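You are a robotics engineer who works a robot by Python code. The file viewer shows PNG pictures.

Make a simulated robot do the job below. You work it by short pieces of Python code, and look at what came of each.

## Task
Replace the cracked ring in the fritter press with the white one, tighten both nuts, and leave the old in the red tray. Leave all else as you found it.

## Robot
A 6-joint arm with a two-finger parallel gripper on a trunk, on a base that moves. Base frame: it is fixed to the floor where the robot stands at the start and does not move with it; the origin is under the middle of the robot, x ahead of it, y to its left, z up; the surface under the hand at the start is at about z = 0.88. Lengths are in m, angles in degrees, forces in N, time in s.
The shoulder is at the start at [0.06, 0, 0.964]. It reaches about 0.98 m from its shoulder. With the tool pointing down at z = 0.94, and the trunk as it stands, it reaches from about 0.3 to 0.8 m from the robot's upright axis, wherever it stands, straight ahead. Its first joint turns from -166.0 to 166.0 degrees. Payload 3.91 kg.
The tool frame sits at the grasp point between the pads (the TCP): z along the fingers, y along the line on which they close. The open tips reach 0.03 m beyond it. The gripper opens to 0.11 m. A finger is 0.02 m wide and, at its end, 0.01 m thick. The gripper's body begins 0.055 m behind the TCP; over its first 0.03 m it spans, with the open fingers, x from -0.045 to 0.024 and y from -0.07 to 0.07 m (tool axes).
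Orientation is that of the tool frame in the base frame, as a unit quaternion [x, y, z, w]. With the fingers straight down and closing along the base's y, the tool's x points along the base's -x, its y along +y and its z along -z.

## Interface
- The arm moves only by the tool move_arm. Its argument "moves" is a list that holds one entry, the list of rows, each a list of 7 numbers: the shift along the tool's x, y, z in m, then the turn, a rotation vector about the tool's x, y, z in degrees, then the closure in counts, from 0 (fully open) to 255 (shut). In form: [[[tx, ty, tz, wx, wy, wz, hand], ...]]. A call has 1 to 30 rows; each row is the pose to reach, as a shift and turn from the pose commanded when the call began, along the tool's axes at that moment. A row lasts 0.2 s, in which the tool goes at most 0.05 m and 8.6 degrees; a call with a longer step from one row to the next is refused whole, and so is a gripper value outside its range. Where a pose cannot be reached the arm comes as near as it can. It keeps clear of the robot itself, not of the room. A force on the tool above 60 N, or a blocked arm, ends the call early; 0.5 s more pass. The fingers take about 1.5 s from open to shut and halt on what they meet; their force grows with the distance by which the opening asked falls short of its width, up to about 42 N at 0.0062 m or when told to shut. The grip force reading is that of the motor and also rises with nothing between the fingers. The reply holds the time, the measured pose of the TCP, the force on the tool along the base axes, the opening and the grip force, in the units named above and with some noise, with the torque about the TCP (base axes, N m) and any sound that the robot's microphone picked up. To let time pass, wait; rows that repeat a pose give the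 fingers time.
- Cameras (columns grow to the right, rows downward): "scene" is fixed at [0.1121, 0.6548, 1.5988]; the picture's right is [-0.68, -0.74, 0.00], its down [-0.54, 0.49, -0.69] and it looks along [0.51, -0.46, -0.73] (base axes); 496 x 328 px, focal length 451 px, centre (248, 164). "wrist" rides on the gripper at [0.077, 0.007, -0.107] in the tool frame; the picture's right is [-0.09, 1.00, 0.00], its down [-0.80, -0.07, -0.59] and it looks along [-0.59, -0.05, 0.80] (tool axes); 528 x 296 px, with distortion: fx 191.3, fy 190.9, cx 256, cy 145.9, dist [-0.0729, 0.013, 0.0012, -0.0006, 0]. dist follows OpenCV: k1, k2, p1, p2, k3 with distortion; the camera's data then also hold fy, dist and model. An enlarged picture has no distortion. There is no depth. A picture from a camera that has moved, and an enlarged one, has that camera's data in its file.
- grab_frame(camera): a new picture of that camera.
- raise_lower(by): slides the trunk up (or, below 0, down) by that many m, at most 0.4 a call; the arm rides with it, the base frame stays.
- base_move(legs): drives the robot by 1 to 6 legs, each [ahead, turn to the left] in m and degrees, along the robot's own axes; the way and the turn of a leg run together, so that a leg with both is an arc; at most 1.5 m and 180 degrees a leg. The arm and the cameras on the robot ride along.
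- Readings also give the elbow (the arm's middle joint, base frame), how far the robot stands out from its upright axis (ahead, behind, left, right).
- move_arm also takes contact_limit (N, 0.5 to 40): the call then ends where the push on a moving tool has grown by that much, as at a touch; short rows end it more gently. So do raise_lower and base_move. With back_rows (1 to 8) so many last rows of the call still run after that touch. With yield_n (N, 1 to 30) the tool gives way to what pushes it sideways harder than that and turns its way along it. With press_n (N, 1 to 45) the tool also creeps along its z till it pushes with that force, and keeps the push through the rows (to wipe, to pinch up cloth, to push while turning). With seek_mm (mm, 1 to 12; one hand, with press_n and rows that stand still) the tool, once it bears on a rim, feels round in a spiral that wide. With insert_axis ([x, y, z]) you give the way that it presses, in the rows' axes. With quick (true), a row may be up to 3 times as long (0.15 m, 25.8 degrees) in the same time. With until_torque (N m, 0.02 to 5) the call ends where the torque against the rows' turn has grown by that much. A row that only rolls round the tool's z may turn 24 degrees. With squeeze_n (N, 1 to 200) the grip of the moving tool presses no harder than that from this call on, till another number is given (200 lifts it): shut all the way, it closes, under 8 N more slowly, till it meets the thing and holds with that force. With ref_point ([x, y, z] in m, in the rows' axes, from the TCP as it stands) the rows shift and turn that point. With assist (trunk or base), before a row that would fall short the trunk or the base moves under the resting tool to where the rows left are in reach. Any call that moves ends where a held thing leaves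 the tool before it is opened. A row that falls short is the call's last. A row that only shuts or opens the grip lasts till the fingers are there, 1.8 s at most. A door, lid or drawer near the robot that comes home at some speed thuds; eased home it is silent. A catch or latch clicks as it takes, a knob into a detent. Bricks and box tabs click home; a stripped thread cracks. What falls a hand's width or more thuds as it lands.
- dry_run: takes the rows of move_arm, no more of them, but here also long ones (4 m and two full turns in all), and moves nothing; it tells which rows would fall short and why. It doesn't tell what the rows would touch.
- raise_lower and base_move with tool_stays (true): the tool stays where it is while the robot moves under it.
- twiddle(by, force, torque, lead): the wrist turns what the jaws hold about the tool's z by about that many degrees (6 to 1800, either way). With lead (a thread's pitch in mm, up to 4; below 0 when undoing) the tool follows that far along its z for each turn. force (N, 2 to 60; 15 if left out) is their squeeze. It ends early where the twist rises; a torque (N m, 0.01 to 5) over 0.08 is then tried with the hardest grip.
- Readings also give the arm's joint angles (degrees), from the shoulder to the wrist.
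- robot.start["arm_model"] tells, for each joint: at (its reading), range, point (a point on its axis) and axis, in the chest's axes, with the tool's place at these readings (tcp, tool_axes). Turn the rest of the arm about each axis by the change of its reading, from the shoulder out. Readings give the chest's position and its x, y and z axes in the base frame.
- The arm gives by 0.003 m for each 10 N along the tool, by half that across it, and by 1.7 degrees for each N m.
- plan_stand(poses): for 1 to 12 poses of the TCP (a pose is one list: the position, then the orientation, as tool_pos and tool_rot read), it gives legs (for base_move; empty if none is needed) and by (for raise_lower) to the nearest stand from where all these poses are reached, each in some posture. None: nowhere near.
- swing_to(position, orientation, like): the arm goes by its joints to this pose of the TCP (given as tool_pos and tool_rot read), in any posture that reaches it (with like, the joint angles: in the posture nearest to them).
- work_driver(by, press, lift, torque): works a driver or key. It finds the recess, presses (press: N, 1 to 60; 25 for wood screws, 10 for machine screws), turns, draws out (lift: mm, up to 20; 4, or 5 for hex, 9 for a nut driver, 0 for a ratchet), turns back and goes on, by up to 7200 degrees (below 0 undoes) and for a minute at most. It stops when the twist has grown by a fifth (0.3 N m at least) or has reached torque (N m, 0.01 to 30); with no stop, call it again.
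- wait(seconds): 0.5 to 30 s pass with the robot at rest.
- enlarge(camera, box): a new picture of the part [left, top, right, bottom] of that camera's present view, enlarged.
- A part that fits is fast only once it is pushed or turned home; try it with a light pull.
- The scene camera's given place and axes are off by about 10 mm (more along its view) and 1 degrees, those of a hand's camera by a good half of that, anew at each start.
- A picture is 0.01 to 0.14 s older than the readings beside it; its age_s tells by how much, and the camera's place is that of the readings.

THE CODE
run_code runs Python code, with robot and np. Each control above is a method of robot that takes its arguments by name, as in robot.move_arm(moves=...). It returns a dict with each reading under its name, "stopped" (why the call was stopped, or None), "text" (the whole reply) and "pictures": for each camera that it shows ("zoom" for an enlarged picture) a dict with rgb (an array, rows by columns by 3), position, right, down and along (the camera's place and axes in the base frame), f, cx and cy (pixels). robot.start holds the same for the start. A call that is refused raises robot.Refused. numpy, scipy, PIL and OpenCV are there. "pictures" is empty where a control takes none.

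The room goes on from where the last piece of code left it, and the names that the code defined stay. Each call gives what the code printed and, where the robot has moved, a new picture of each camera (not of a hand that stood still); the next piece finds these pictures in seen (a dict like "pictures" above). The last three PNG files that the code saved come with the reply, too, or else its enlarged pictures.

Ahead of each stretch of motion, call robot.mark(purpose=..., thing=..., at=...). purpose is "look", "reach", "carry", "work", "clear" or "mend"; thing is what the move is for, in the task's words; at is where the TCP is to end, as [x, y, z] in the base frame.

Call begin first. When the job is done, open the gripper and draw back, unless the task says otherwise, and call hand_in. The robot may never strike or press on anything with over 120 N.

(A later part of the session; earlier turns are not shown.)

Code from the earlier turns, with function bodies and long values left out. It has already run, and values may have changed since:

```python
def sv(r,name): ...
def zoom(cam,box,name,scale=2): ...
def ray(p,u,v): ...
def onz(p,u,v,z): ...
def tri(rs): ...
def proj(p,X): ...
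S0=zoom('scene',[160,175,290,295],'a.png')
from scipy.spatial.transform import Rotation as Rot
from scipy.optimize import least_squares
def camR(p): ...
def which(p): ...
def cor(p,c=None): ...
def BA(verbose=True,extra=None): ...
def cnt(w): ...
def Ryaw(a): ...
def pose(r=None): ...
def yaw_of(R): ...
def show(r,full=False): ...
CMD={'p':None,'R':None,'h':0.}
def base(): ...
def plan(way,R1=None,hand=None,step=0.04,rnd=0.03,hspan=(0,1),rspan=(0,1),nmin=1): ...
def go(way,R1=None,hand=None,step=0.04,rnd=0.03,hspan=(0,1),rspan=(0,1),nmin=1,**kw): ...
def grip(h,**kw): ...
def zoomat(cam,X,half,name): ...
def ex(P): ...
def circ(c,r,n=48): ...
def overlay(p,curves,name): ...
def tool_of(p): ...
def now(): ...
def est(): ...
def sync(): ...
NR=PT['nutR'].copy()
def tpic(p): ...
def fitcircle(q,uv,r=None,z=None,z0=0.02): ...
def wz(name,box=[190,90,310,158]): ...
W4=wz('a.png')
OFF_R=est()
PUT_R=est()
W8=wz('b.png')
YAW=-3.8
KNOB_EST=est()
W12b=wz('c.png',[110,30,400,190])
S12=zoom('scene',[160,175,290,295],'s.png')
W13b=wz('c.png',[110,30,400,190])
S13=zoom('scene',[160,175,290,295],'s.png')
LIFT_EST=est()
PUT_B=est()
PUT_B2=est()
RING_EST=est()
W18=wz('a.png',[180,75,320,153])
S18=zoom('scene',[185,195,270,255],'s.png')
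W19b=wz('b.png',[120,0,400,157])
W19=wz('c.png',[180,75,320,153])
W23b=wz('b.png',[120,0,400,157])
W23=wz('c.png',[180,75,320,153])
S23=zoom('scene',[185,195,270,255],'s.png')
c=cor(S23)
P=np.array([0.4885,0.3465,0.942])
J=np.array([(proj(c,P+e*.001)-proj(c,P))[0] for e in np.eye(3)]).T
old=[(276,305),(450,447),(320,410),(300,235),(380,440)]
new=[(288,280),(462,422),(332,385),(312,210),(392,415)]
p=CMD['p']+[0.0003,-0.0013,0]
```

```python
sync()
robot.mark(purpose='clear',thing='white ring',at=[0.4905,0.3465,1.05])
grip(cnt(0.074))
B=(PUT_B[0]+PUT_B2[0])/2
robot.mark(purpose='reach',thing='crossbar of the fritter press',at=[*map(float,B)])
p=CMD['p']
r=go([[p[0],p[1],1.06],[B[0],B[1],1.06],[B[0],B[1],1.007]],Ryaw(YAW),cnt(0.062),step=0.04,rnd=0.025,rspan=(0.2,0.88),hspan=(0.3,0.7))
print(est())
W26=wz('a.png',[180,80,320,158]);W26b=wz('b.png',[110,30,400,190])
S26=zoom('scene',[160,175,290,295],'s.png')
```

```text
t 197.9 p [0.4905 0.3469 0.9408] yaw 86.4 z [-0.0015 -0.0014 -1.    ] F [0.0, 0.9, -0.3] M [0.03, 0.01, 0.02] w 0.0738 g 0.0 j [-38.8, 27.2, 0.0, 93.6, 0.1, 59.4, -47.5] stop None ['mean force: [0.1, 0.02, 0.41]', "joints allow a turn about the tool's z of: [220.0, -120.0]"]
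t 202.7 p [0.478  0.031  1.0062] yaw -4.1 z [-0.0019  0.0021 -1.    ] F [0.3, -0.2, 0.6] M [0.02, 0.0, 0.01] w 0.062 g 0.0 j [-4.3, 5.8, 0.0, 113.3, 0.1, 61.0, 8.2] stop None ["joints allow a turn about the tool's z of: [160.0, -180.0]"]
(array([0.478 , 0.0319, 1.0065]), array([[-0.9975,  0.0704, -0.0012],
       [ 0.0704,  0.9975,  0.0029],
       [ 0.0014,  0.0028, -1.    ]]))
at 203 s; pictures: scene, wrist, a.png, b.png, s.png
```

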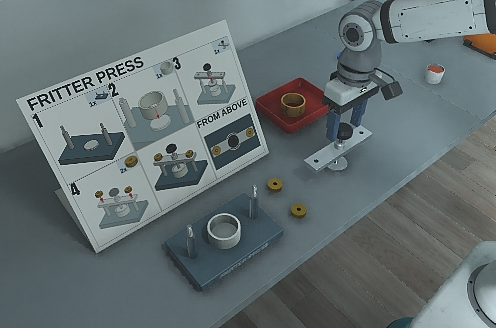

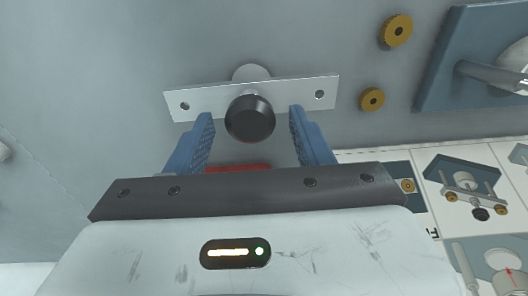

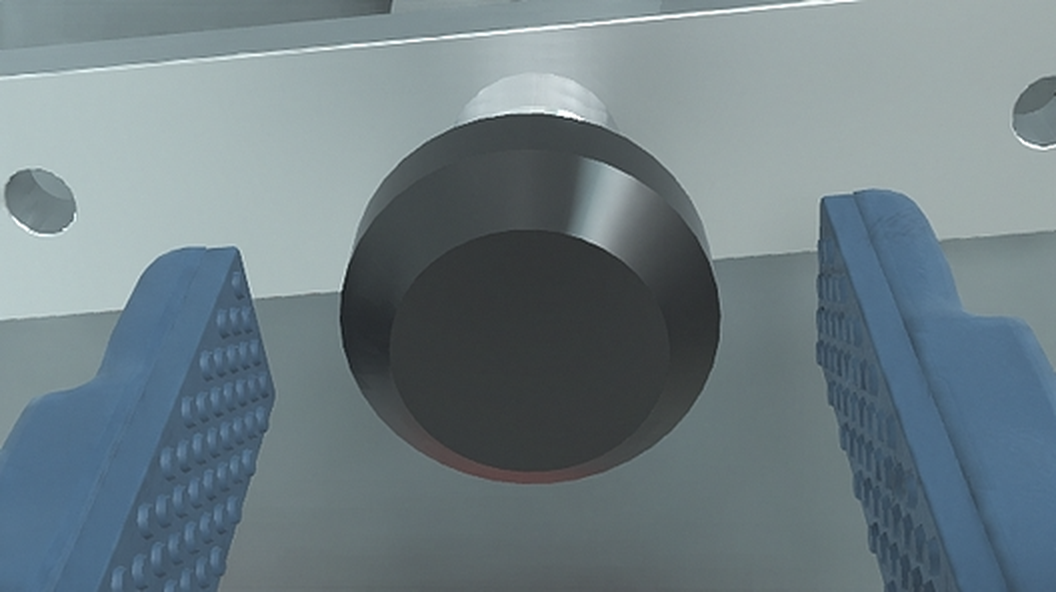

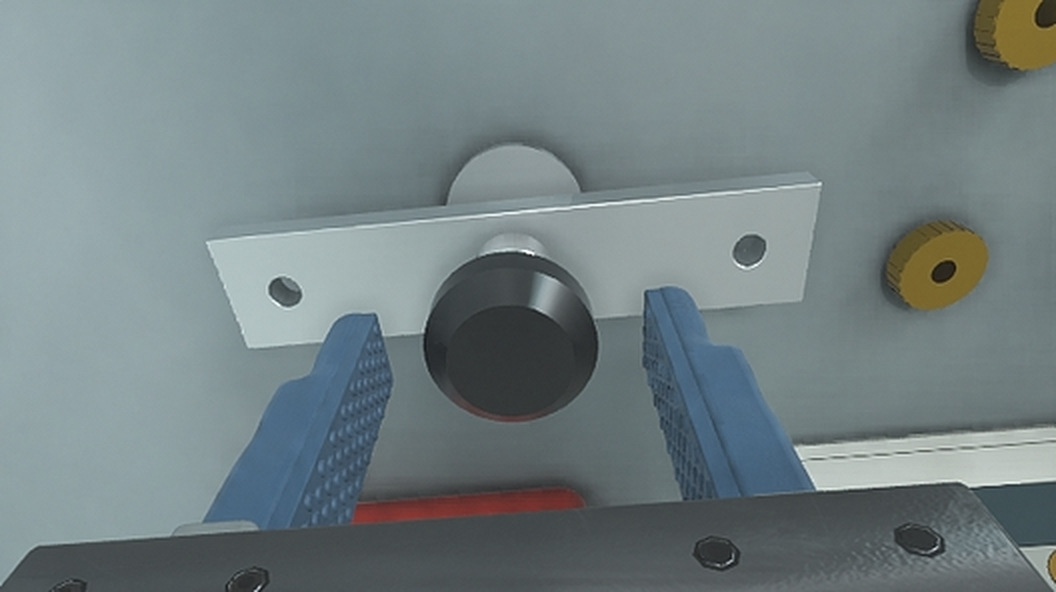

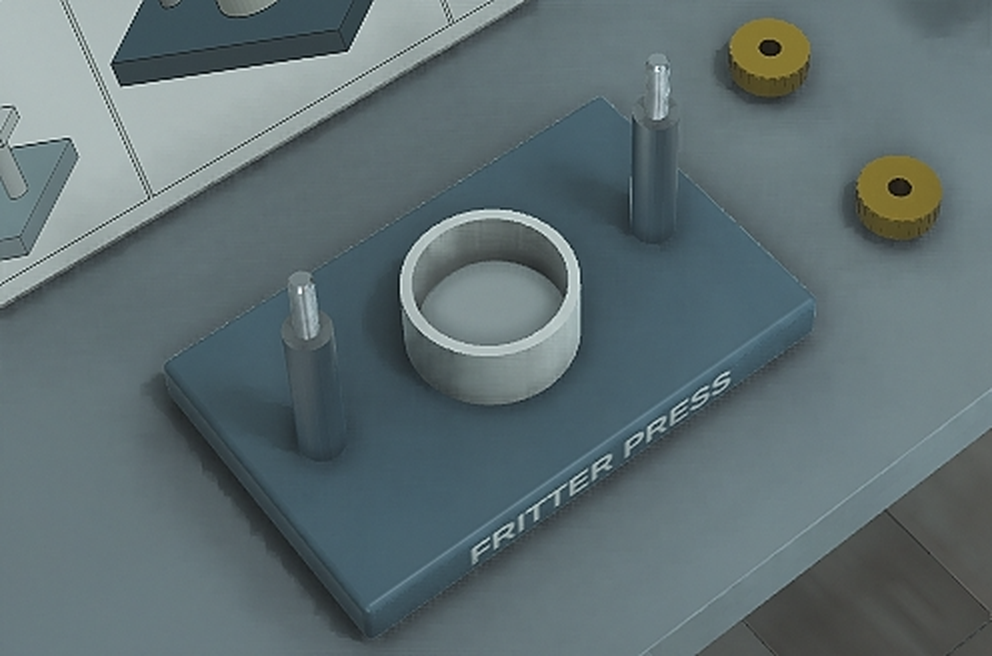

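```python
tg=CMD['p']+CMD['R']@np.array([-0.0015,-0.0007,0])+[0,0,-.014]
r=go([tg],step=0.012)
grip(255,squeeze_n=200)
off=CMD['p']-est()[0];print(off)
robot.mark(purpose='carry',thing='crossbar of the fritter press',at=[0.491,0.346,1.035])
p=CMD['p'];T=np.array([0.4910,0.3463,1.0668])+off*0.6
r=go([[p[0],p[1],1.135],[T[0],T[1],1.135],T],step=0.035,rnd=0.025)
print(est(),LIFT_EST)
W27l=wz('l.png',[130,80,220,131]);W27r=wz('r.png',[280,70,370,121])
W27b=wz('c.png',[110,30,400,190])
S27=zoom('scene',[160,175,290,295],'s.png')
import cv2
def shift(pa,pb,u,v,h=24,s=30):
    def g(p): return cv2.resize(cv2.cvtColor(p['rgb'],cv2.COLOR_RGB2GRAY),None,fx=2,fy=2,interpolation=cv2.INTER_CUBIC).astype(np.float32)
    A=np.pad(g(pa),100,mode='edge');Bm=np.pad(g(pb),100,mode='edge');u=int(u)+100;v=int(v)+100
    m=cv2.matchTemplate(Bm[v-h-s:v+h+s,u-h-s:u+h+s],A[v-h:v+h,u-h:u+h],cv2.TM_CCOEFF_NORMED)
    j,i=np.unravel_index(m[1:-1,1:-1].argmax(),m[1:-1,1:-1].shape);i+=1;j+=1
    dx=.5*(m[j,i-1]-m[j,i+1])/(m[j,i-1]-2*m[j,i]+m[j,i+1]);dy=.5*(m[j-1,i]-m[j+1,i])/(m[j-1,i]-2*m[j,i]+m[j+1,i])
    return np.array([i+dx-s,j+dy-s]),round(float(m[j,i]),2)
for n,uv in dict(holeL=(291,245),holeR=(654,25),cornerL=(274,317),disc=(487,290),base=(368,611),nut=(899,187)).items(): print('S',n,shift(S13,S27,*uv))
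for n,uv in dict(holeR=(270,307),holeL=(767,264),baseFR=(245,38),nut=(115,110),card=(148,440),card2=(913,380)).items(): print('W',n,shift(W13b,W27b,*uv))
```

```text
t 203.4 p [0.4788 0.0305 0.9926] yaw -4.1 z [-0.0019  0.0021 -1.    ] F [1.2, -0.4, -0.5] M [0.02, -0.01, -0.02] w 0.062 g 0.0 j [-4.1, 6.8, 0.0, 114.5, 0.1, 58.8, 8.0] stop None ["joints allow a turn about the tool's z of: [160.0, -180.0]"]
t 204.9 p [0.4786 0.0305 0.9924] yaw -4.1 z [-0.002   0.0001 -1.    ] F [-0.4, -0.1, 1.1] M [-0.05, -0.03, 0.0] w 0.0412 g 41.9 j [-4.1, 6.8, 0.0, 114.5, 0.0, 58.8, 8.1] stop None ['mean force: [0.14, 0.57, 0.43]', "joints allow a turn about the tool's z of: [160.0, -180.0]"]
[0.0029 0.0005 0.0002]
t 209.2 p [0.4909 0.3453 1.0669] yaw -3.9 z [-0.002   0.0001 -1.    ] F [0.7, -0.9, -2.5] M [-0.01, 0.0, -0.01] w 0.0412 g 42.2 j [-38.6, 21.9, 0.0, 81.6, 0.1, 76.6, 42.5] stop None ["joints allow a turn about the tool's z of: [130.0, -210.0]"]
(array([0.4912, 0.3443, 1.0671]), array([[-0.9976,  0.0699, -0.002 ],
       [ 0.0699,  0.9976, -0.0006],
       [ 0.0019, -0.0007, -1.    ]])) (array([0.4912, 0.3469, 1.0668]), array([[-0.9976,  0.0688, -0.0016],
       [ 0.0688,  0.9976,  0.0027],
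       [ 0.0018,  0.0026, -1.    ]]))
S holeL (array([ 1.1833, -7.5163]), 0.94)
S holeR (array([ 0.3317, -6.1363]), 0.98)
S cornerL (array([ 0.9686, -7.9398]), 0.97)
S disc (array([-0.4582, -7.0048]), 0.88)
S base (array([0.0031, 0.0002]), 1.0)
S nut (array([-0.0016, -0.0026]), 1.0)
W holeR (array([1.3453, 3.6888]), 0.98)
W holeL (array([1.9103, 4.4627]), 0.97)
W baseFR (array([ 4.2715, -2.3339]), 0.95)
W nut (array([ 4.7425, -2.2759]), 0.99)
W card (array([ 3.3776, -1.2209]), 0.98)
W card2 (array([ 4.573 , -0.8098]), 0.98)
at 209 s; pictures: scene, wrist, r.png, c.png, s.png
```

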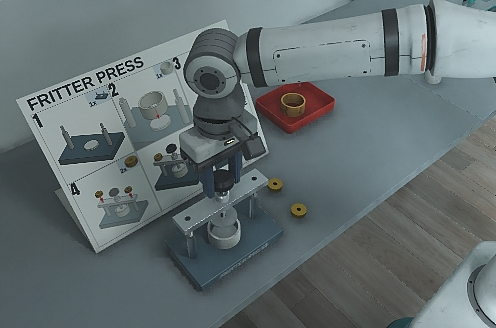

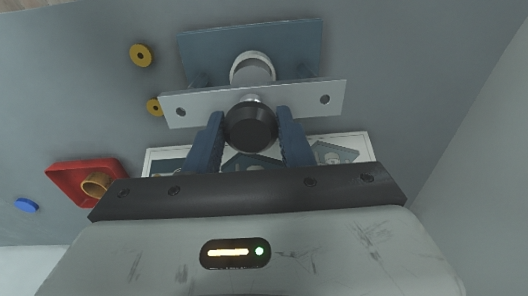

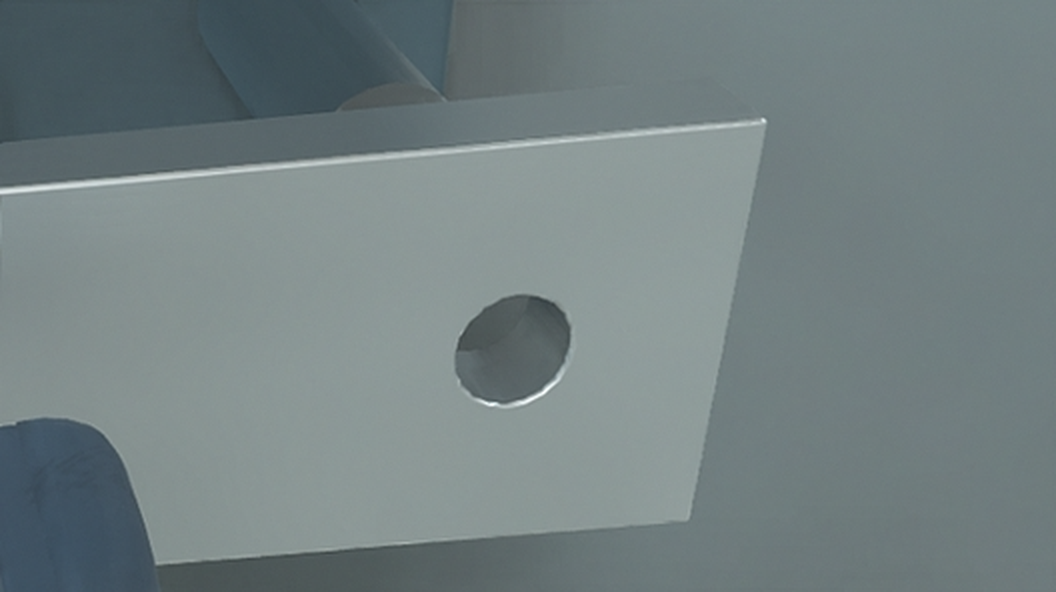

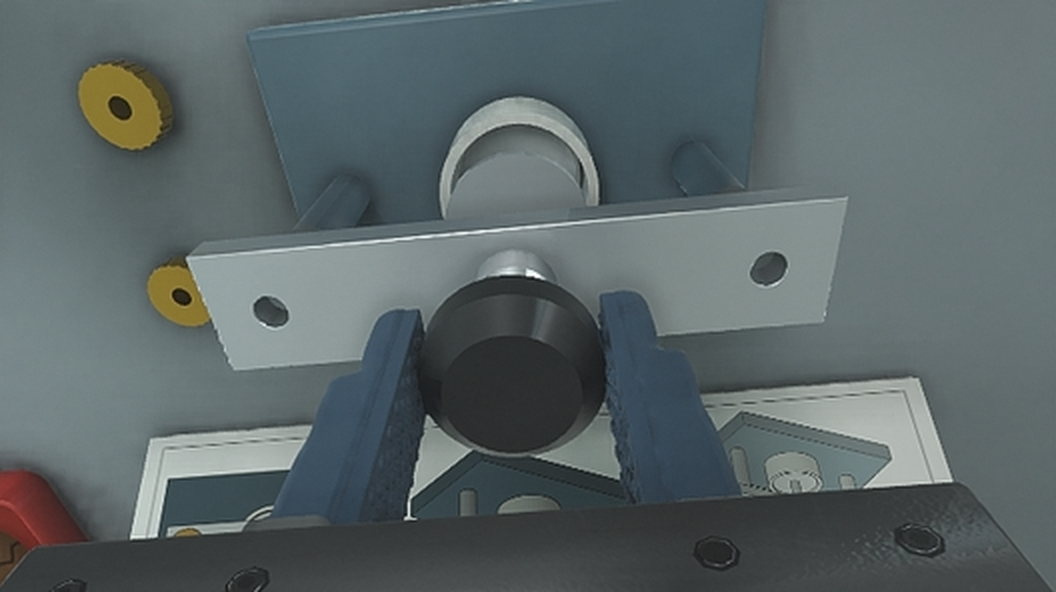

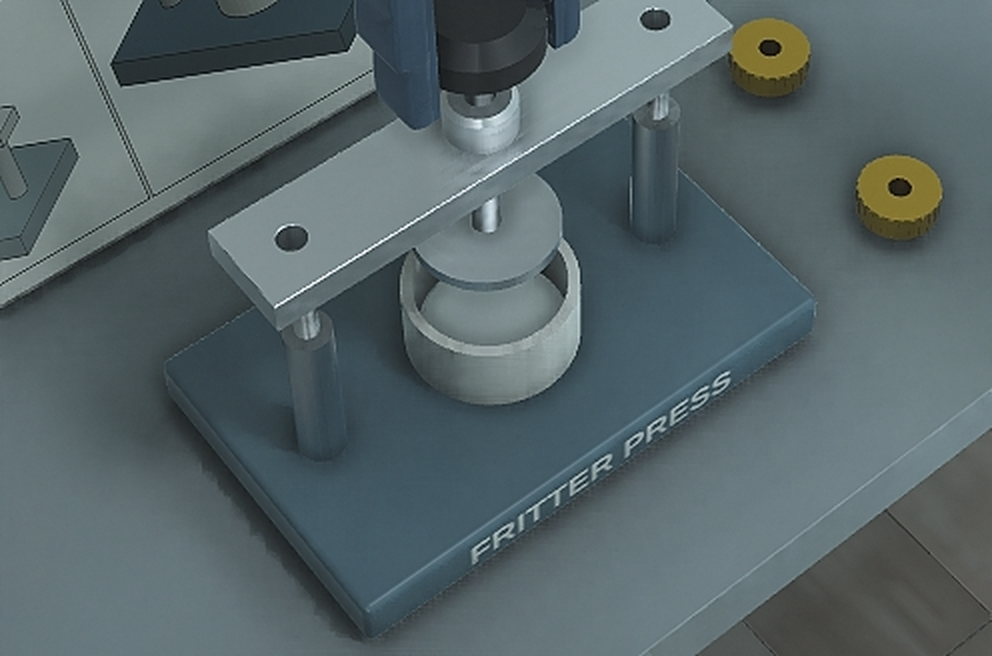

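```python
def pnp(pic,uvs,Xs,p0,R0):
    q=tpic(pic)
    def f(x):
        R=Rot.from_rotvec(x[3:]).as_matrix()@R0; return np.r_[(proj(q,(Xs-p0-x[:3])@R)-uvs).ravel()/.5,x[:3]/.002,x[3:]/.003]
    s=least_squares(f,np.zeros(6),x_scale=1e-3);return p0+s.x[:3],Rot.from_rotvec(s.x[3:]).as_matrix()@R0,np.round(s.fun[:-6]*.5,1)
# static points as seen from the seated pose
p0,R0=KNOB_EST
ref=[((75,129),.891),((149,332),.891),((120,478),.881),((947,413),.881),((215,52),.898)]
Xs=[]
for uv,z in ref:
    o,d=ray(tpic(W12b),*uv);o=p0+R0@o;d=R0@d;Xs.append(o+d*(z-o[2])/d[2])
Xs=np.array(Xs)
def track(pa,pb,uvs,h=14,s=55): return np.array([np.array(uv)+shift(pa,pb,*uv,h=h,s=s)[0] for uv in uvs])
uv13=track(W12b,W13b,[r_[0] for r_ in ref]);uv27=track(W13b,W27b,uv13,s=15);print(uv13)
H0=np.array([onz(tpic(W13b),*uv,.061) for uv in[(270,307),(767,264)]]);H0w=p0+H0@R0.T
p13,R13,e=pnp(W13b,uv13,Xs,*LIFT_EST);print(p13,e,'\n',(p13+H0@R13.T-H0w)*1000)
H27=np.array([onz(tpic(W27b),*uv,.0606) for uv in track(W13b,W27b,[(270,307),(767,264)],h=24,s=15)])
p27,R27,e=pnp(W27b,uv27,Xs,*est());print(p27,e,'\n',(p27+H27@R27.T-H0w)*1000)
c=cor(S12)
for uv12,uv13_ in(((289,377),(274,317)),((732,95),(732,34)),((224,300),(208,238))):
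    X=onz(c,*uv12,.9742);a=np.array(uv12)+shift(S12,S13,*uv12,h=10,s=75)[0];b=np.array(uv13_)+shift(S13,S27,*uv13_,h=10,s=15)[0]
    print(a,(onz(c,*uv13_,.9742+.0315)-X)*1000,(onz(c,*b,.9742+.032)-X)*1000)
```

```text
[[115.2774 110.0259]
 [177.0562 299.5311]
 [145.2313 440.8994]
 [913.6393 379.1831]
 [243.8525  40.1234]]
[0.4916 0.347  1.0666] [-0.   0.3 -0.2  0.  -0.  -0.2  0.1 -0.1  0.1 -0.1] 
 [[ 0.9348  1.1988 31.6378]
 [ 0.8179  1.2065 31.5835]]
[0.4923 0.3456 1.0669] [-0.1  0.4 -0.2  0.   0.  -0.3  0.1 -0.1  0.3 -0.2] 
 [[ 2.4745 -0.1795 32.5178]
 [ 2.7355  0.1528 32.061 ]]
[274.9374 315.9436] [ 0.9411  1.6242 31.5   ] [ 2.6563 -0.0507 32.    ]
[731.5361  32.3043] [ 0.445   1.8875 31.5   ] [ 2.0262  0.3006 32.    ]
[207.1345 238.7915] [ 1.1269  1.238  31.5   ] [ 2.8464 -0.3603 32.    ]
at 209 s; pictures: none, as the robot has not moved
```

```python
p=CMD['p']+[-0.0024,0,0]
r=go([p+[0,0,-.004],p+[0,0,-.037]],step=0.004,rnd=0.001,contact_limit=9)
print(est(),KNOB_EST)
W28b=wz('c.png',[110,30,400,190])
S28=zoom('scene',[160,175,290,295],'s.png')
for uv in((289,377),(732,95),(224,300),(368,611)): print(shift(S12,S28,*uv,h=12,s=60))
```

```text
t 212.1 p [0.489  0.3478 1.0323] yaw -4.0 z [-0.0001 -0.002  -1.    ] F [-0.1, -0.3, 3.0] M [-0.02, 0.01, 0.02] w 0.0412 g 41.8 j [-39.0, 22.8, 0.0, 85.8, 0.0, 71.6, 42.9] stop None ["joints allow a turn about the tool's z of: [130.0, -210.0]"]
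(array([0.4886, 0.3465, 1.0329]), array([[-0.9976,  0.0697,  0.0002],
       [ 0.0697,  0.9976, -0.0026],
       [-0.0004, -0.0025, -1.    ]])) (array([0.4908, 0.3457, 1.035 ]), array([[-0.9977,  0.0675, -0.0026],
       [ 0.0675,  0.9977,  0.0031],
       [ 0.0028,  0.0029, -1.    ]]))
(array([-1.9905,  3.7774]), 0.96)
(array([-0.5577,  3.0485]), 0.96)
(array([-1.3127,  3.0227]), 0.97)
(array([0.0427, 0.0101]), 1.0)
at 212 s; pictures: scene, wrist, c.png, s.png
```

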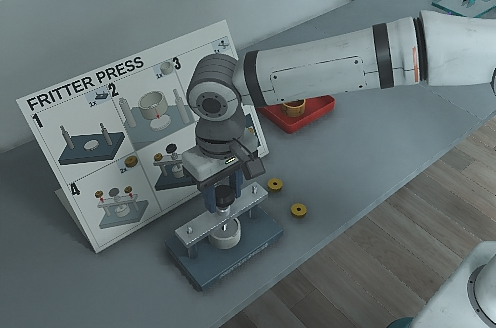

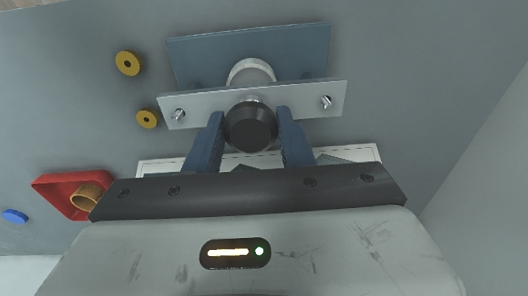

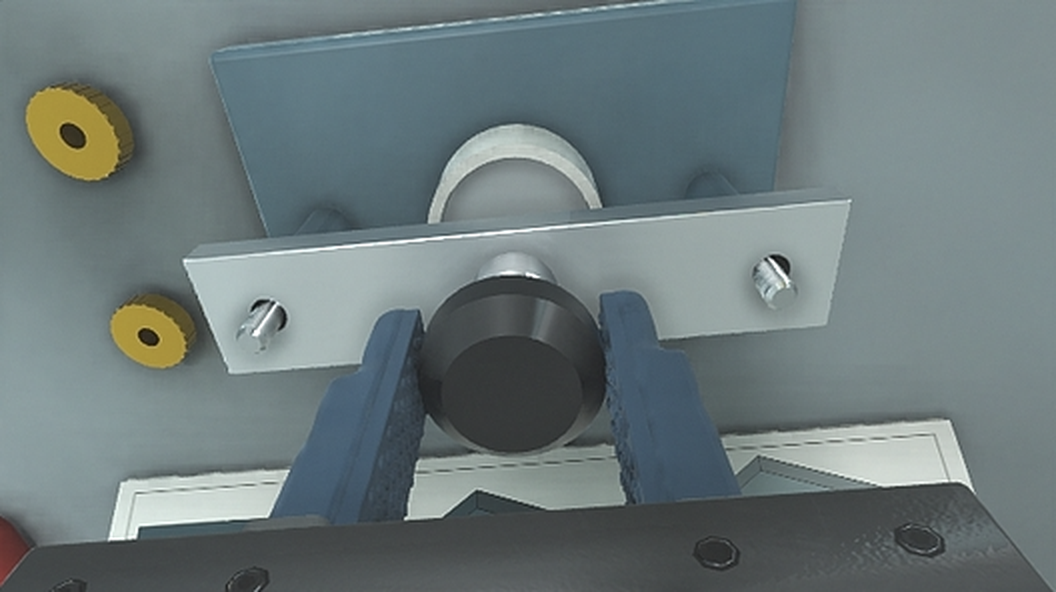

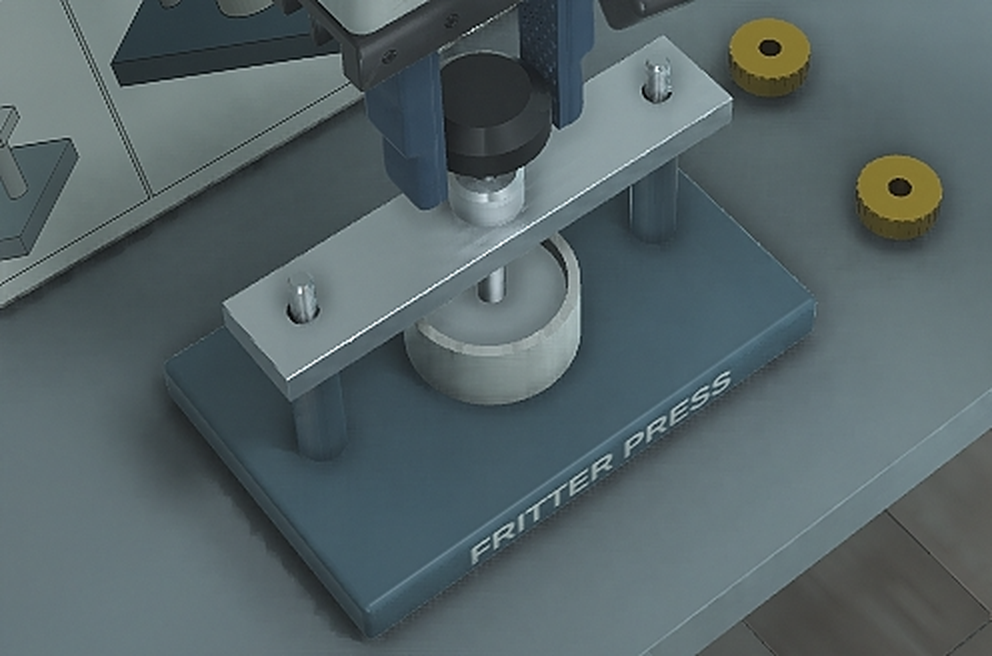

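```python
robot.mark(purpose='clear',thing='crossbar of the fritter press',at=[0.49,0.346,1.09])
grip(cnt(0.062));sync()
A=PUT_R[0]
robot.mark(purpose='reach',thing='near nut',at=[*map(float,A)])
p=CMD['p']
r=go([[p[0],p[1],1.09],[A[0],A[1],1.09],[A[0],A[1],0.93]],Ryaw(90),cnt(0.046),step=0.04,rnd=0.025,rspan=(0.1,0.65),hspan=(0.3,0.7))
print(est())
W29=wz('a.png',[190,75,310,143])
S29=zoom('scene',[160,175,290,295],'s.png')
for uv in((289,377),(732,95),(224,300),(368,611),(481,82)): print(shift(S0,S29,*uv,h=12 if uv[0]!=481 else 60,s=30))
```

```text
t 213.2 p [0.4895 0.347  1.0307] yaw -4.0 z [-0.0001 -0.002  -1.    ] F [-0.1, -0.5, 0.3] M [0.03, 0.01, 0.0] w 0.0622 g 0.0 j [-39.0, 22.8, 0.0, 85.8, 0.0, 71.5, 42.9] stop None ['mean force: [0.01, 0.18, 1.06]', "joints allow a turn about the tool's z of: [130.0, -210.0]"]
t 219.2 p [0.4426 0.1948 0.9268] yaw 90.0 z [ 0.0028  0.0028 -1.    ] F [0.2, 0.5, -0.2] M [0.02, -0.02, -0.05] w 0.046 g 0.1 j [-26.7, 12.5, 0.0, 118.5, 0.2, 48.9, -63.4] stop None ["joints allow a turn about the tool's z of: [230.0, -110.0]"]
(array([0.443 , 0.1942, 0.9276]), array([[-0.0009, -1.    ,  0.0017],
       [-1.    ,  0.0009,  0.0039],
       [-0.0039, -0.0017, -1.    ]]))
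(array([-1.2338,  3.775 ]), 0.86)
(array([-0.3526,  3.0068]), 0.76)
(array([-0.5399,  3.9859]), 0.85)
(array([0.0054, 0.0706]), 1.0)
(array([-3.2859,  2.3048]), 0.93)
at 219 s; pictures: scene, wrist, a.png, s.png
```

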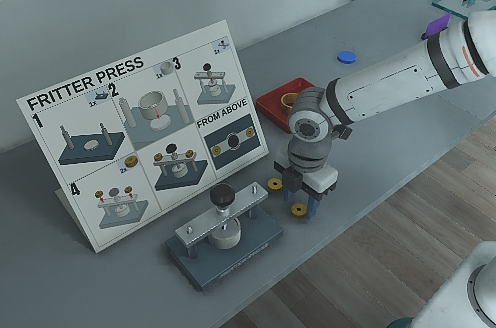

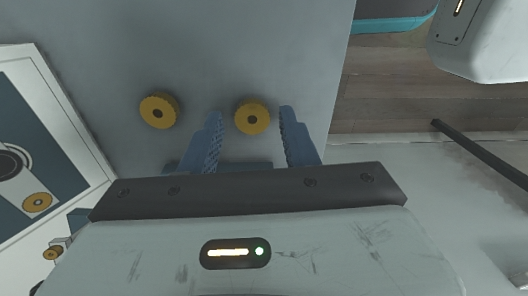

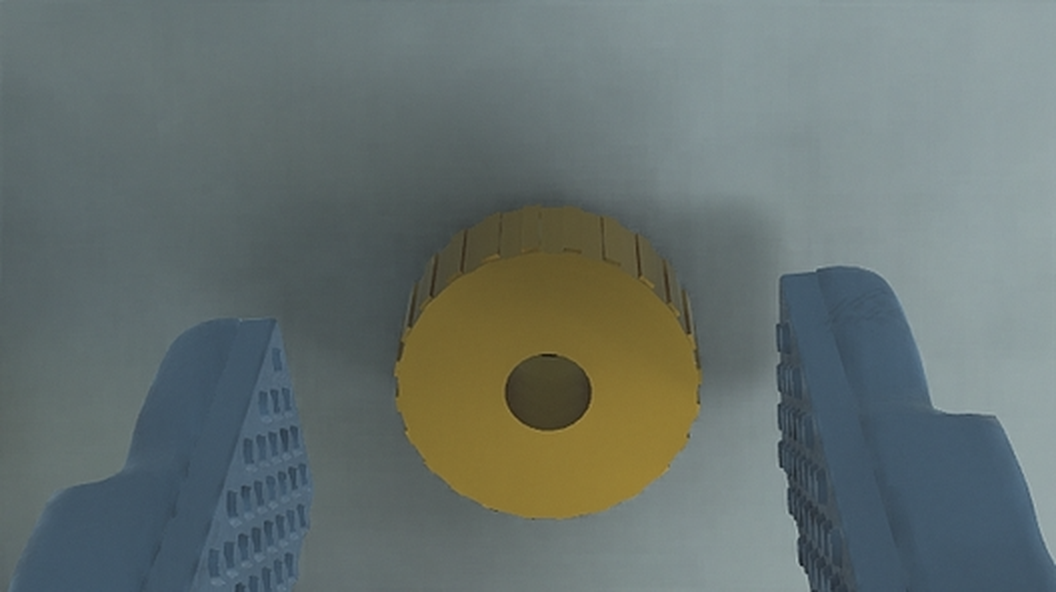

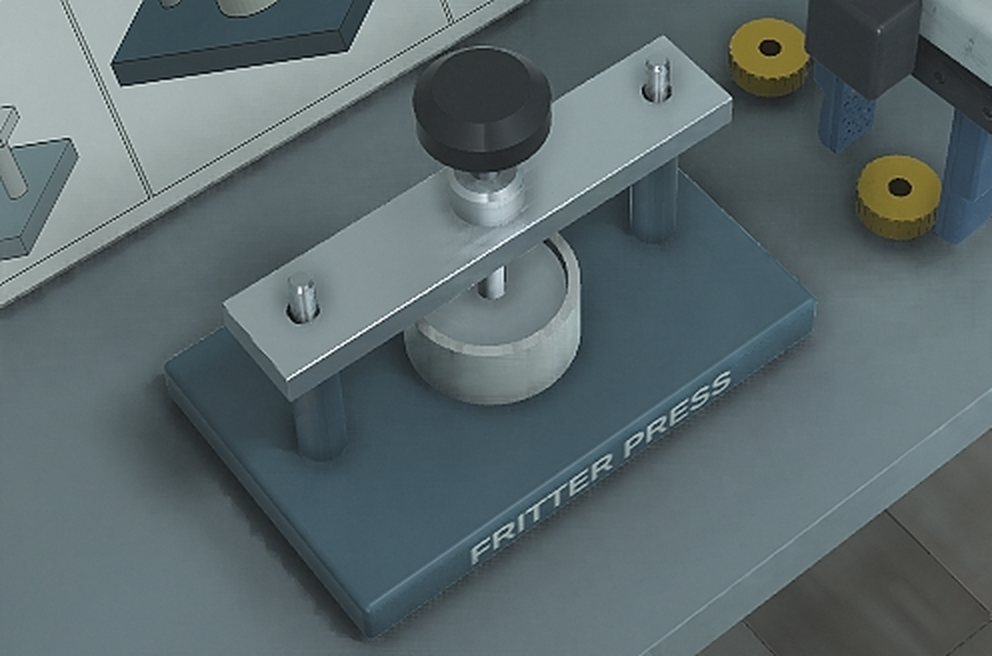

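```python
q=tpic(W29)
x,e=fitcircle(q,[(395,382),(701,380),(550,520),(545,250),(440,280),(655,279),(440,480),(660,479)],r=0.0152);print(x,e)
zz=0.5*(x[2]+0.02+0.9272-0.914)
X=onz(q,548,392.5,zz);print(X,onz(tpic(W4),534.5,320,.02),onz(tpic(W8),535,323,.02))
d=X-[-0.0002,0,0.0208]
r=go([CMD['p']+CMD['R']@d],step=0.008)
grip(255,squeeze_n=20)
W30=wz('a.png')
```

```text
[-0.001   0.001   0.0315] 0.0002519406990171373
[-0.0018  0.0009  0.0323] [-0.0012 -0.0002  0.02  ] [-0.0015 -0.0002  0.02  ]
t 219.9 p [0.4423 0.1958 0.9158] yaw 90.0 z [ 0.0028  0.0028 -1.    ] F [0.0, 0.0, -0.2] M [-0.01, -0.05, -0.04] w 0.046 g 0.0 j [-27.1, 13.6, 0.0, 119.1, 0.2, 47.2, -63.1] stop None ["joints allow a turn about the tool's z of: [230.0, -110.0]"]
t 221.8 p [0.4425 0.1959 0.9162] yaw 90.0 z [ 0.0028  0.0028 -1.    ] F [0.2, 0.8, 0.4] M [0.0, -0.01, -0.01] w 0.0285 g 20.9 j [-27.1, 13.6, 0.0, 119.0, 0.1, 47.3, -63.1] stop None ['mean force: [-0.03, 0.17, 0.23]', "joints allow a turn about the tool's z of: [230.0, -110.0]"]
at 222 s; pictures: scene, wrist, a.png
```

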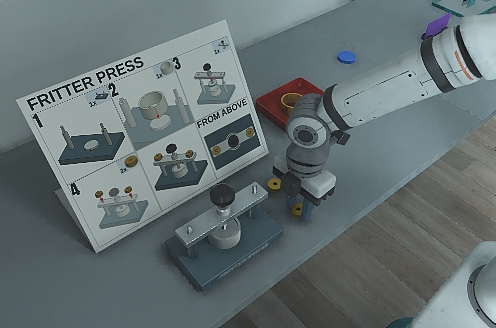

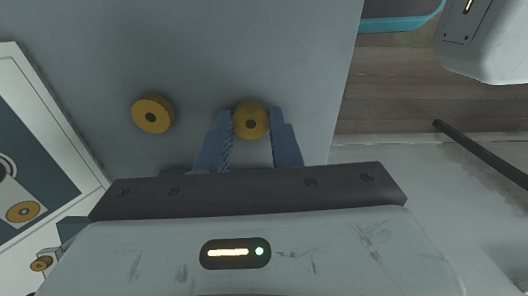

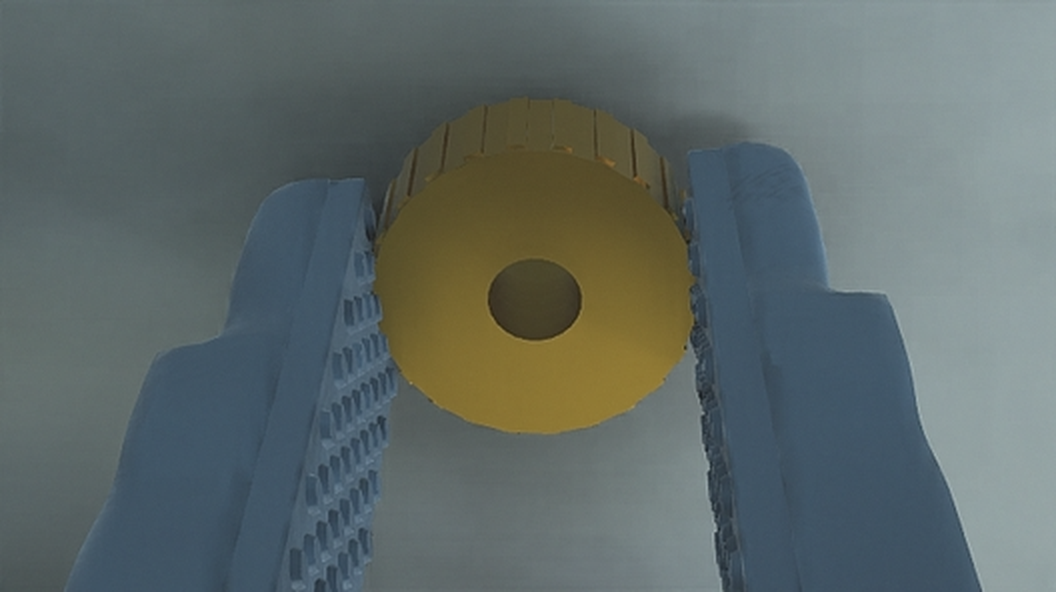

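```python
off=CMD['p']-est()[0];print(off)
robot.mark(purpose='carry',thing='near nut',at=[0.485,0.276,1.016])
p=CMD['p'];T=np.array([0.4850,0.2762,1.027])+off*0.6
r=go([[p[0],p[1],1.055],[T[0],T[1],1.055],T],Ryaw(178),step=0.035,rnd=0.022,rspan=(0.35,0.95))
print(est(),OFF_R)
W31=wz('a.png');W31b=wz('b.png',[50,15,330,172])
S31=zoomat('scene',NR,42,'s.png')
```

```text
[-0.0009 -0.      0.0015]
t 227.1 p [0.4853 0.2766 1.026 ] yaw 178.1 z [ 0.0041  0.0039 -1.    ] F [0.4, 0.5, -0.1] M [0.02, -0.01, 0.0] w 0.0285 g 20.5 j [-33.0, 16.4, 0.0, 96.0, 0.1, 67.4, -145.2] stop None ["joints allow a turn about the tool's z of: [310.0, -20.0]"]
(array([0.4859, 0.2761, 1.0264]), array([[ 0.9994, -0.0348,  0.0006],
       [-0.0348, -0.9994,  0.0043],
       [ 0.0004, -0.0043, -1.    ]])) (array([0.486 , 0.2759, 1.0205]), array([[ 0.9999,  0.009 , -0.0078],
       [ 0.0089, -0.9999, -0.0064],
       [-0.0078,  0.0063, -0.9999]]))
at 227 s; pictures: scene, wrist, a.png, b.png, s.png
```

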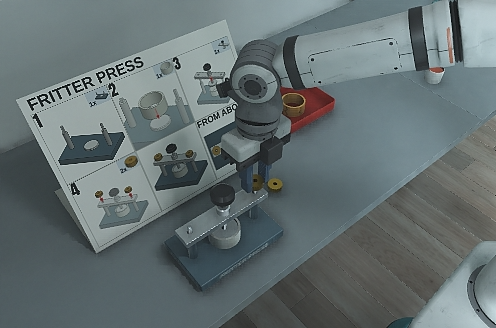

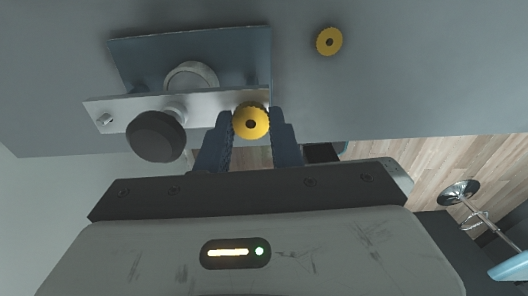

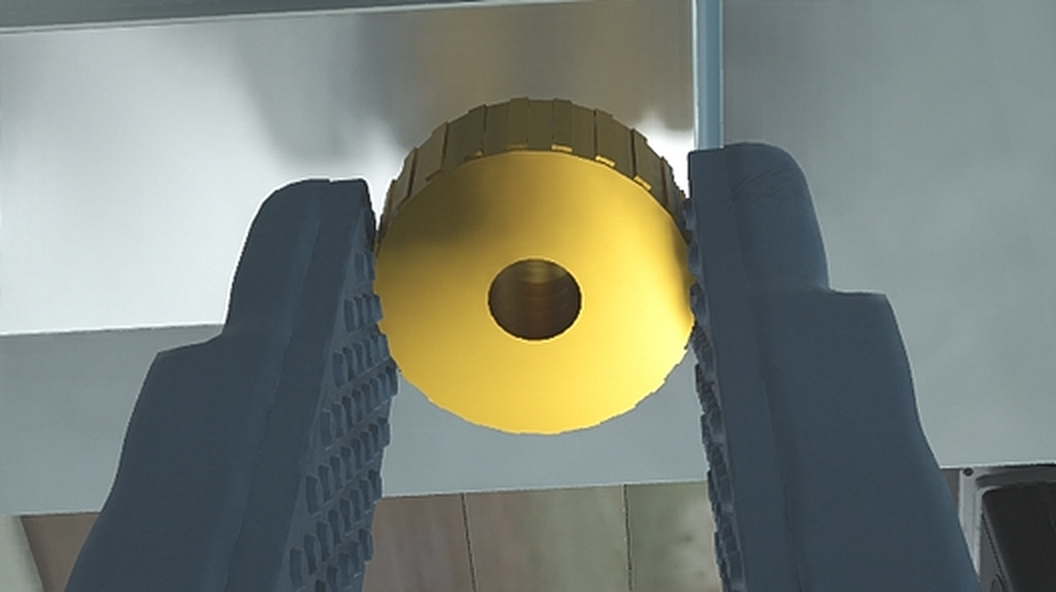

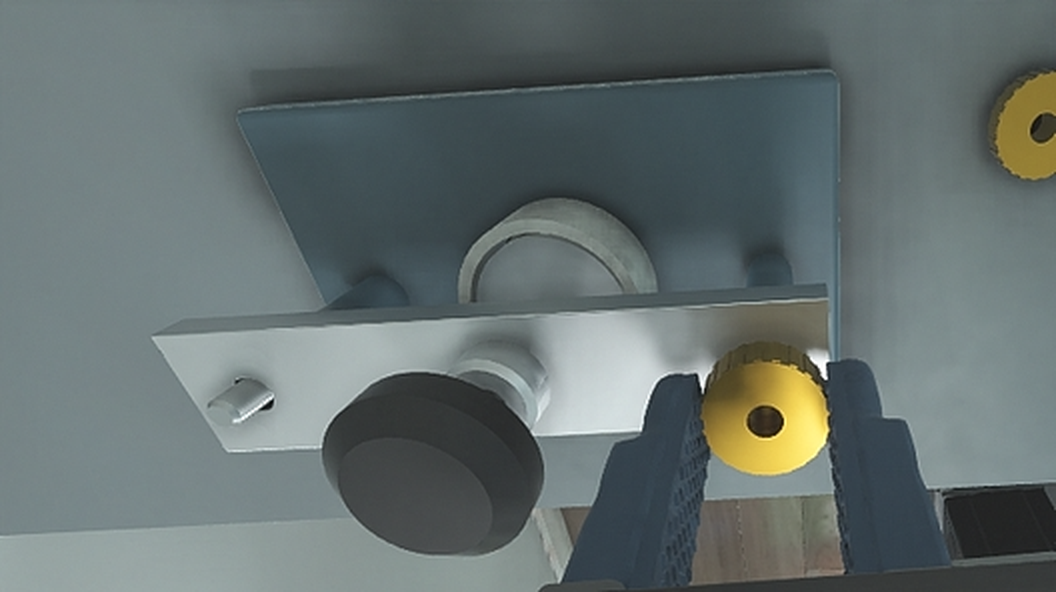

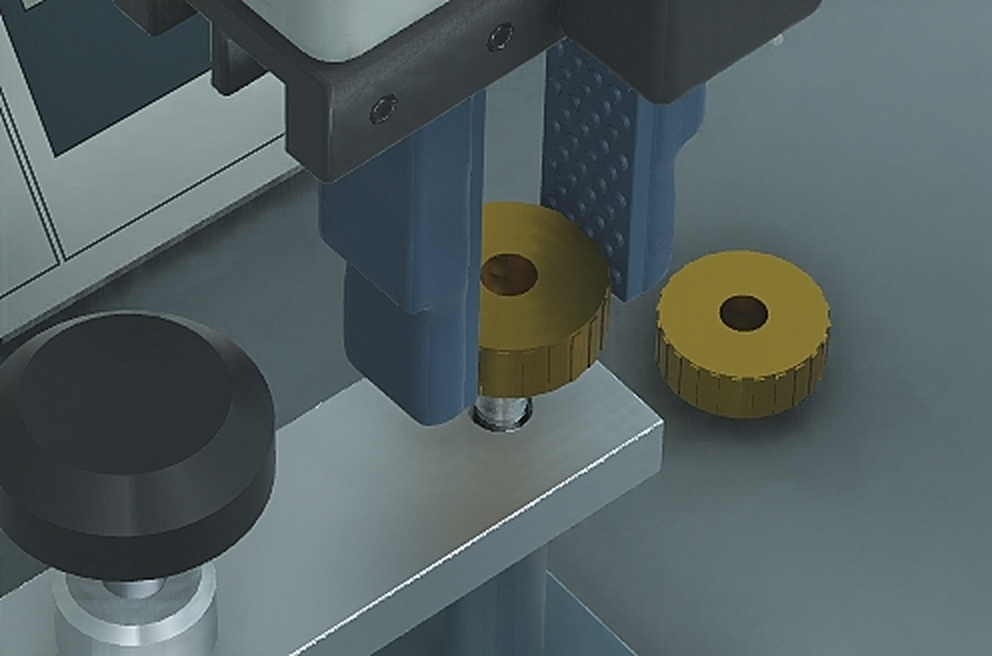

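```python
# studs relative to the bar, from the last picture with the knob in hand
for nm,pic,C,st in(('before',W12b,[(185,253),(846,192),(823,318),(233,367)],[(255,332),(784,288)]),('now',W28b,[(182,260),(852,199),(829,325),(230,375)],[(252,342),(785,297)])):
    q=tpic(pic)
    def L_(z): P=np.array([onz(q,*c_,z) for c_ in C]);return (np.linalg.norm(P[1]-P[0])+np.linalg.norm(P[2]-P[3]))/2
    z=least_squares(lambda z:L_(z[0])-.178,[.06]).x[0];P=np.array([onz(q,*c_,z) for c_ in C])
    zs_=least_squares(lambda z:np.linalg.norm(onz(q,*st[0],z[0])-onz(q,*st[1],z[0]))-.1405,[.045]).x[0]
    print(nm,P.mean(0),[onz(q,*s_,zs_) for s_ in st])
q=tpic(W31b)
for z in(.048,.050,.052,.054):
    a=onz(q,152,337,z);b=onz(q,828,297,z);c_=onz(q,229,452,z);u=(b-a)/np.linalg.norm(b-a);n=np.array([-u[1],u[0],0])
    print(z,np.linalg.norm(b-a),np.linalg.norm(c_-a),'hole',b-u*.019+n*.018,'studL',onz(q,219,411,z-.0145),onz(q,219,411,z-.0145)+u*.1403)
print('nut',onz(tpic(W31),535,299,.0205),onz(tpic(W31),535,299,.0215))
c=cor(S31)
for z in(1.003,1.004,1.005,1.006):print(z,(onz(c,508,274.5,z)-onz(c,503,331,.9905))*1000)
print('S4',[(onz(c,505,281.5,z)-onz(c,503,331,.9905))*1000 for z in (1.0,1.001,1.002)])
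```

```text
before [-0.0004 -0.0002  0.0621] [array([-0.0003, -0.0703,  0.0463]), array([-0.0002,  0.0702,  0.0463])]
now [-0.001   0.0002  0.0584] [array([-0.0019, -0.0708,  0.0436]), array([-0.0015,  0.0697,  0.0436])]
0.048 0.17187407889223383 0.034443298755048576 hole [ 0.0015 -0.0025  0.048 ] studL [ 0.0087 -0.1358  0.0335] [0.0047 0.0044 0.0335]
0.05 0.1740229182960163 0.034873922837738235 hole [ 0.0008 -0.0024  0.05  ] studL [ 0.0078 -0.1378  0.0355] [0.0038 0.0024 0.0355]
0.052 0.17617175769979873 0.035304546920427914 hole [ 0.0001 -0.0023  0.052 ] studL [ 0.0069 -0.1398  0.0375] [0.0029 0.0004 0.0375]
0.054 0.17832059710358122 0.03573517100311758 hole [-0.0005 -0.0022  0.054 ] studL [ 0.006  -0.1418  0.0395] [ 0.002  -0.0016  0.0395]
nut [0.0007 0.     0.0205] [ 0.0002 -0.      0.0215]
1.003 [ 0.0487 -0.555  12.5   ]
1.004 [-0.5689  0.0783 13.5   ]
1.005 [-1.1864  0.7117 14.5   ]
1.006 [-1.8039  1.3451 15.5   ]
S4 [array([ 1.1865, -1.1462,  9.5   ]), array([ 0.5702, -0.5151, 10.5   ]), array([-0.0461,  0.1161, 11.5   ])]
at 227 s; pictures: none, as the robot has not moved
```

```python
p=CMD['p']+[0.0003,0.0002,0]
r=go([p+[0,0,-.017]],step=0.002,contact_limit=5)
print(est())
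W32=wz('a.png')
S32=zoomat('scene',NR,42,'s.png')
```

```text
t 229.3 p [0.486  0.2766 1.0189] yaw 177.9 z [ 0.0041  0.0059 -1.    ] F [2.6, 2.2, 0.9] M [0.04, -0.02, -0.01] w 0.0285 g 20.0 j [-32.9, 16.8, 0.0, 96.8, 0.2, 66.2, -145.2] stop stopped in row 9: the force on the tool changed by as much as was asked; the commanded pose now lies on the row's line, as far along as the tool got ["joints allow a turn about the tool's z of: [310.0, -20.0]", "stopped in row 9: the force on the tool changed by as much as was asked; the commanded pose now lies on the row's line, as far along as the tool got"]
(array([0.4859, 0.2769, 1.0181]), array([[ 0.9994, -0.0359,  0.0024],
       [-0.0359, -0.9993,  0.0055],
       [ 0.0022, -0.0056, -1.    ]]))
at 229 s; pictures: scene, wrist, a.png, s.png
```

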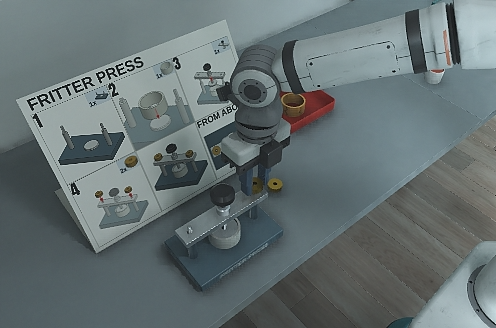

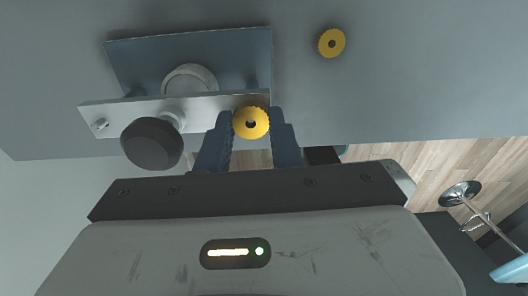

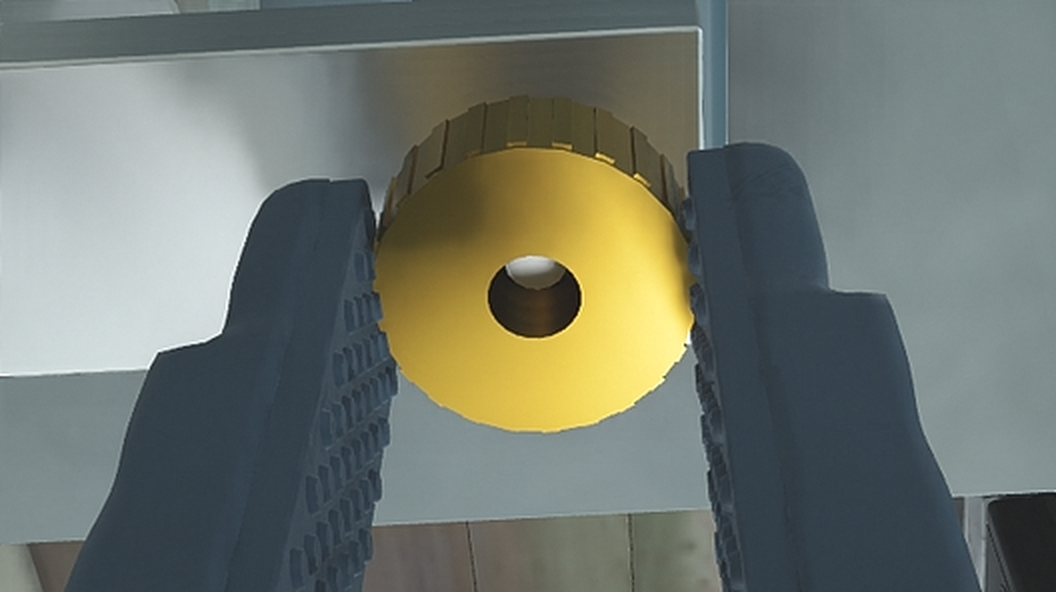

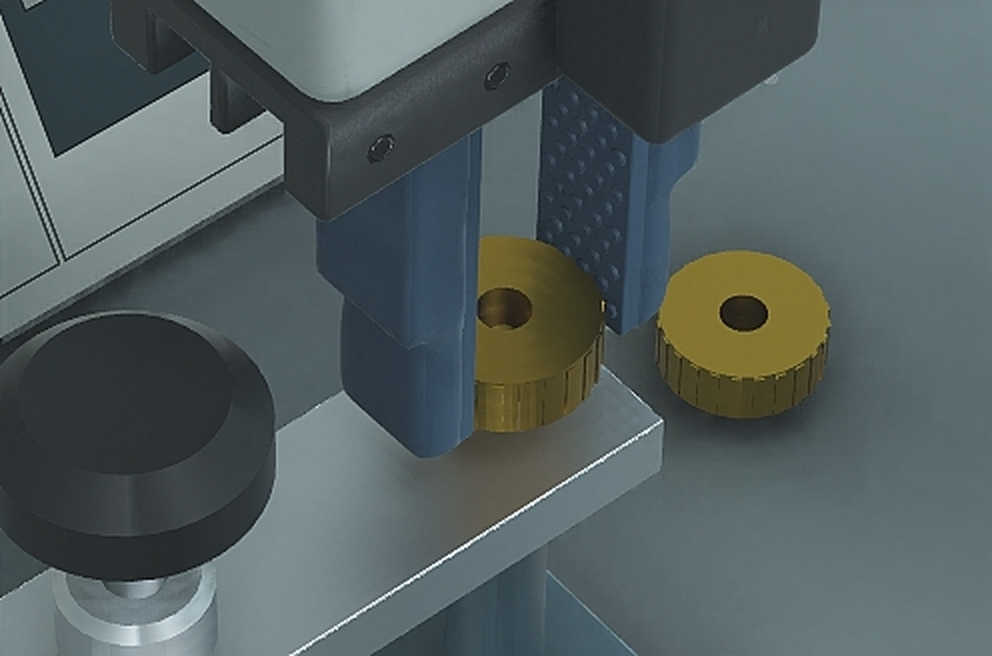

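```python
robot.mark(purpose='work',thing='near nut',at=[0.485,0.2765,1.008])
rows=[[0.0005,-0.0005,0,0,0,6,255]]+[[0.0005,-0.0005,0,0,0,6+22*i,255] for i in range(1,13)]
r=robot.move_arm(moves=[rows],press_n=4,until_torque=0.3,squeeze_n=20);show(r,True);CMD['p']=CMD['R']=None
W33=wz('a.png')
S33=zoomat('scene',NR,42,'s.png')
```

```text
time: 232.6
tool_pos: [0.4856, 0.2767, 1.0162]
tool_rot: [0.718, 0.696, 0.003, -0.001]
wrist_force: [2.6, 1.0, 2.9]
moment: [-0.06, -0.12, 0.0]
width: 0.0285
grasp_force: 20.8
joint angles: [-32.9, 16.8, 0.0, 96.9, 0.1, 65.9, 124.8]
elbow: [0.187, 0.0795, 1.3366]
joints allow a turn about the tool's z of: [40.0, -290.0]
trunk travel left (down, up): [-0.389, 0.221]
robot x, y, heading: [0.0028, -0.0003, -0.1]
stands out: [0.542, 0.26, 0.378, 0.263]
chest position: [-0.0011, 0.0003, 0.9658]
chest axes: [[1.0, 0.0, -0.0003], [0.0, 1.0, 0.0], [0.0003, 0.0, 1.0]]
at 233 s; pictures: scene, wrist, a.png, s.png
```

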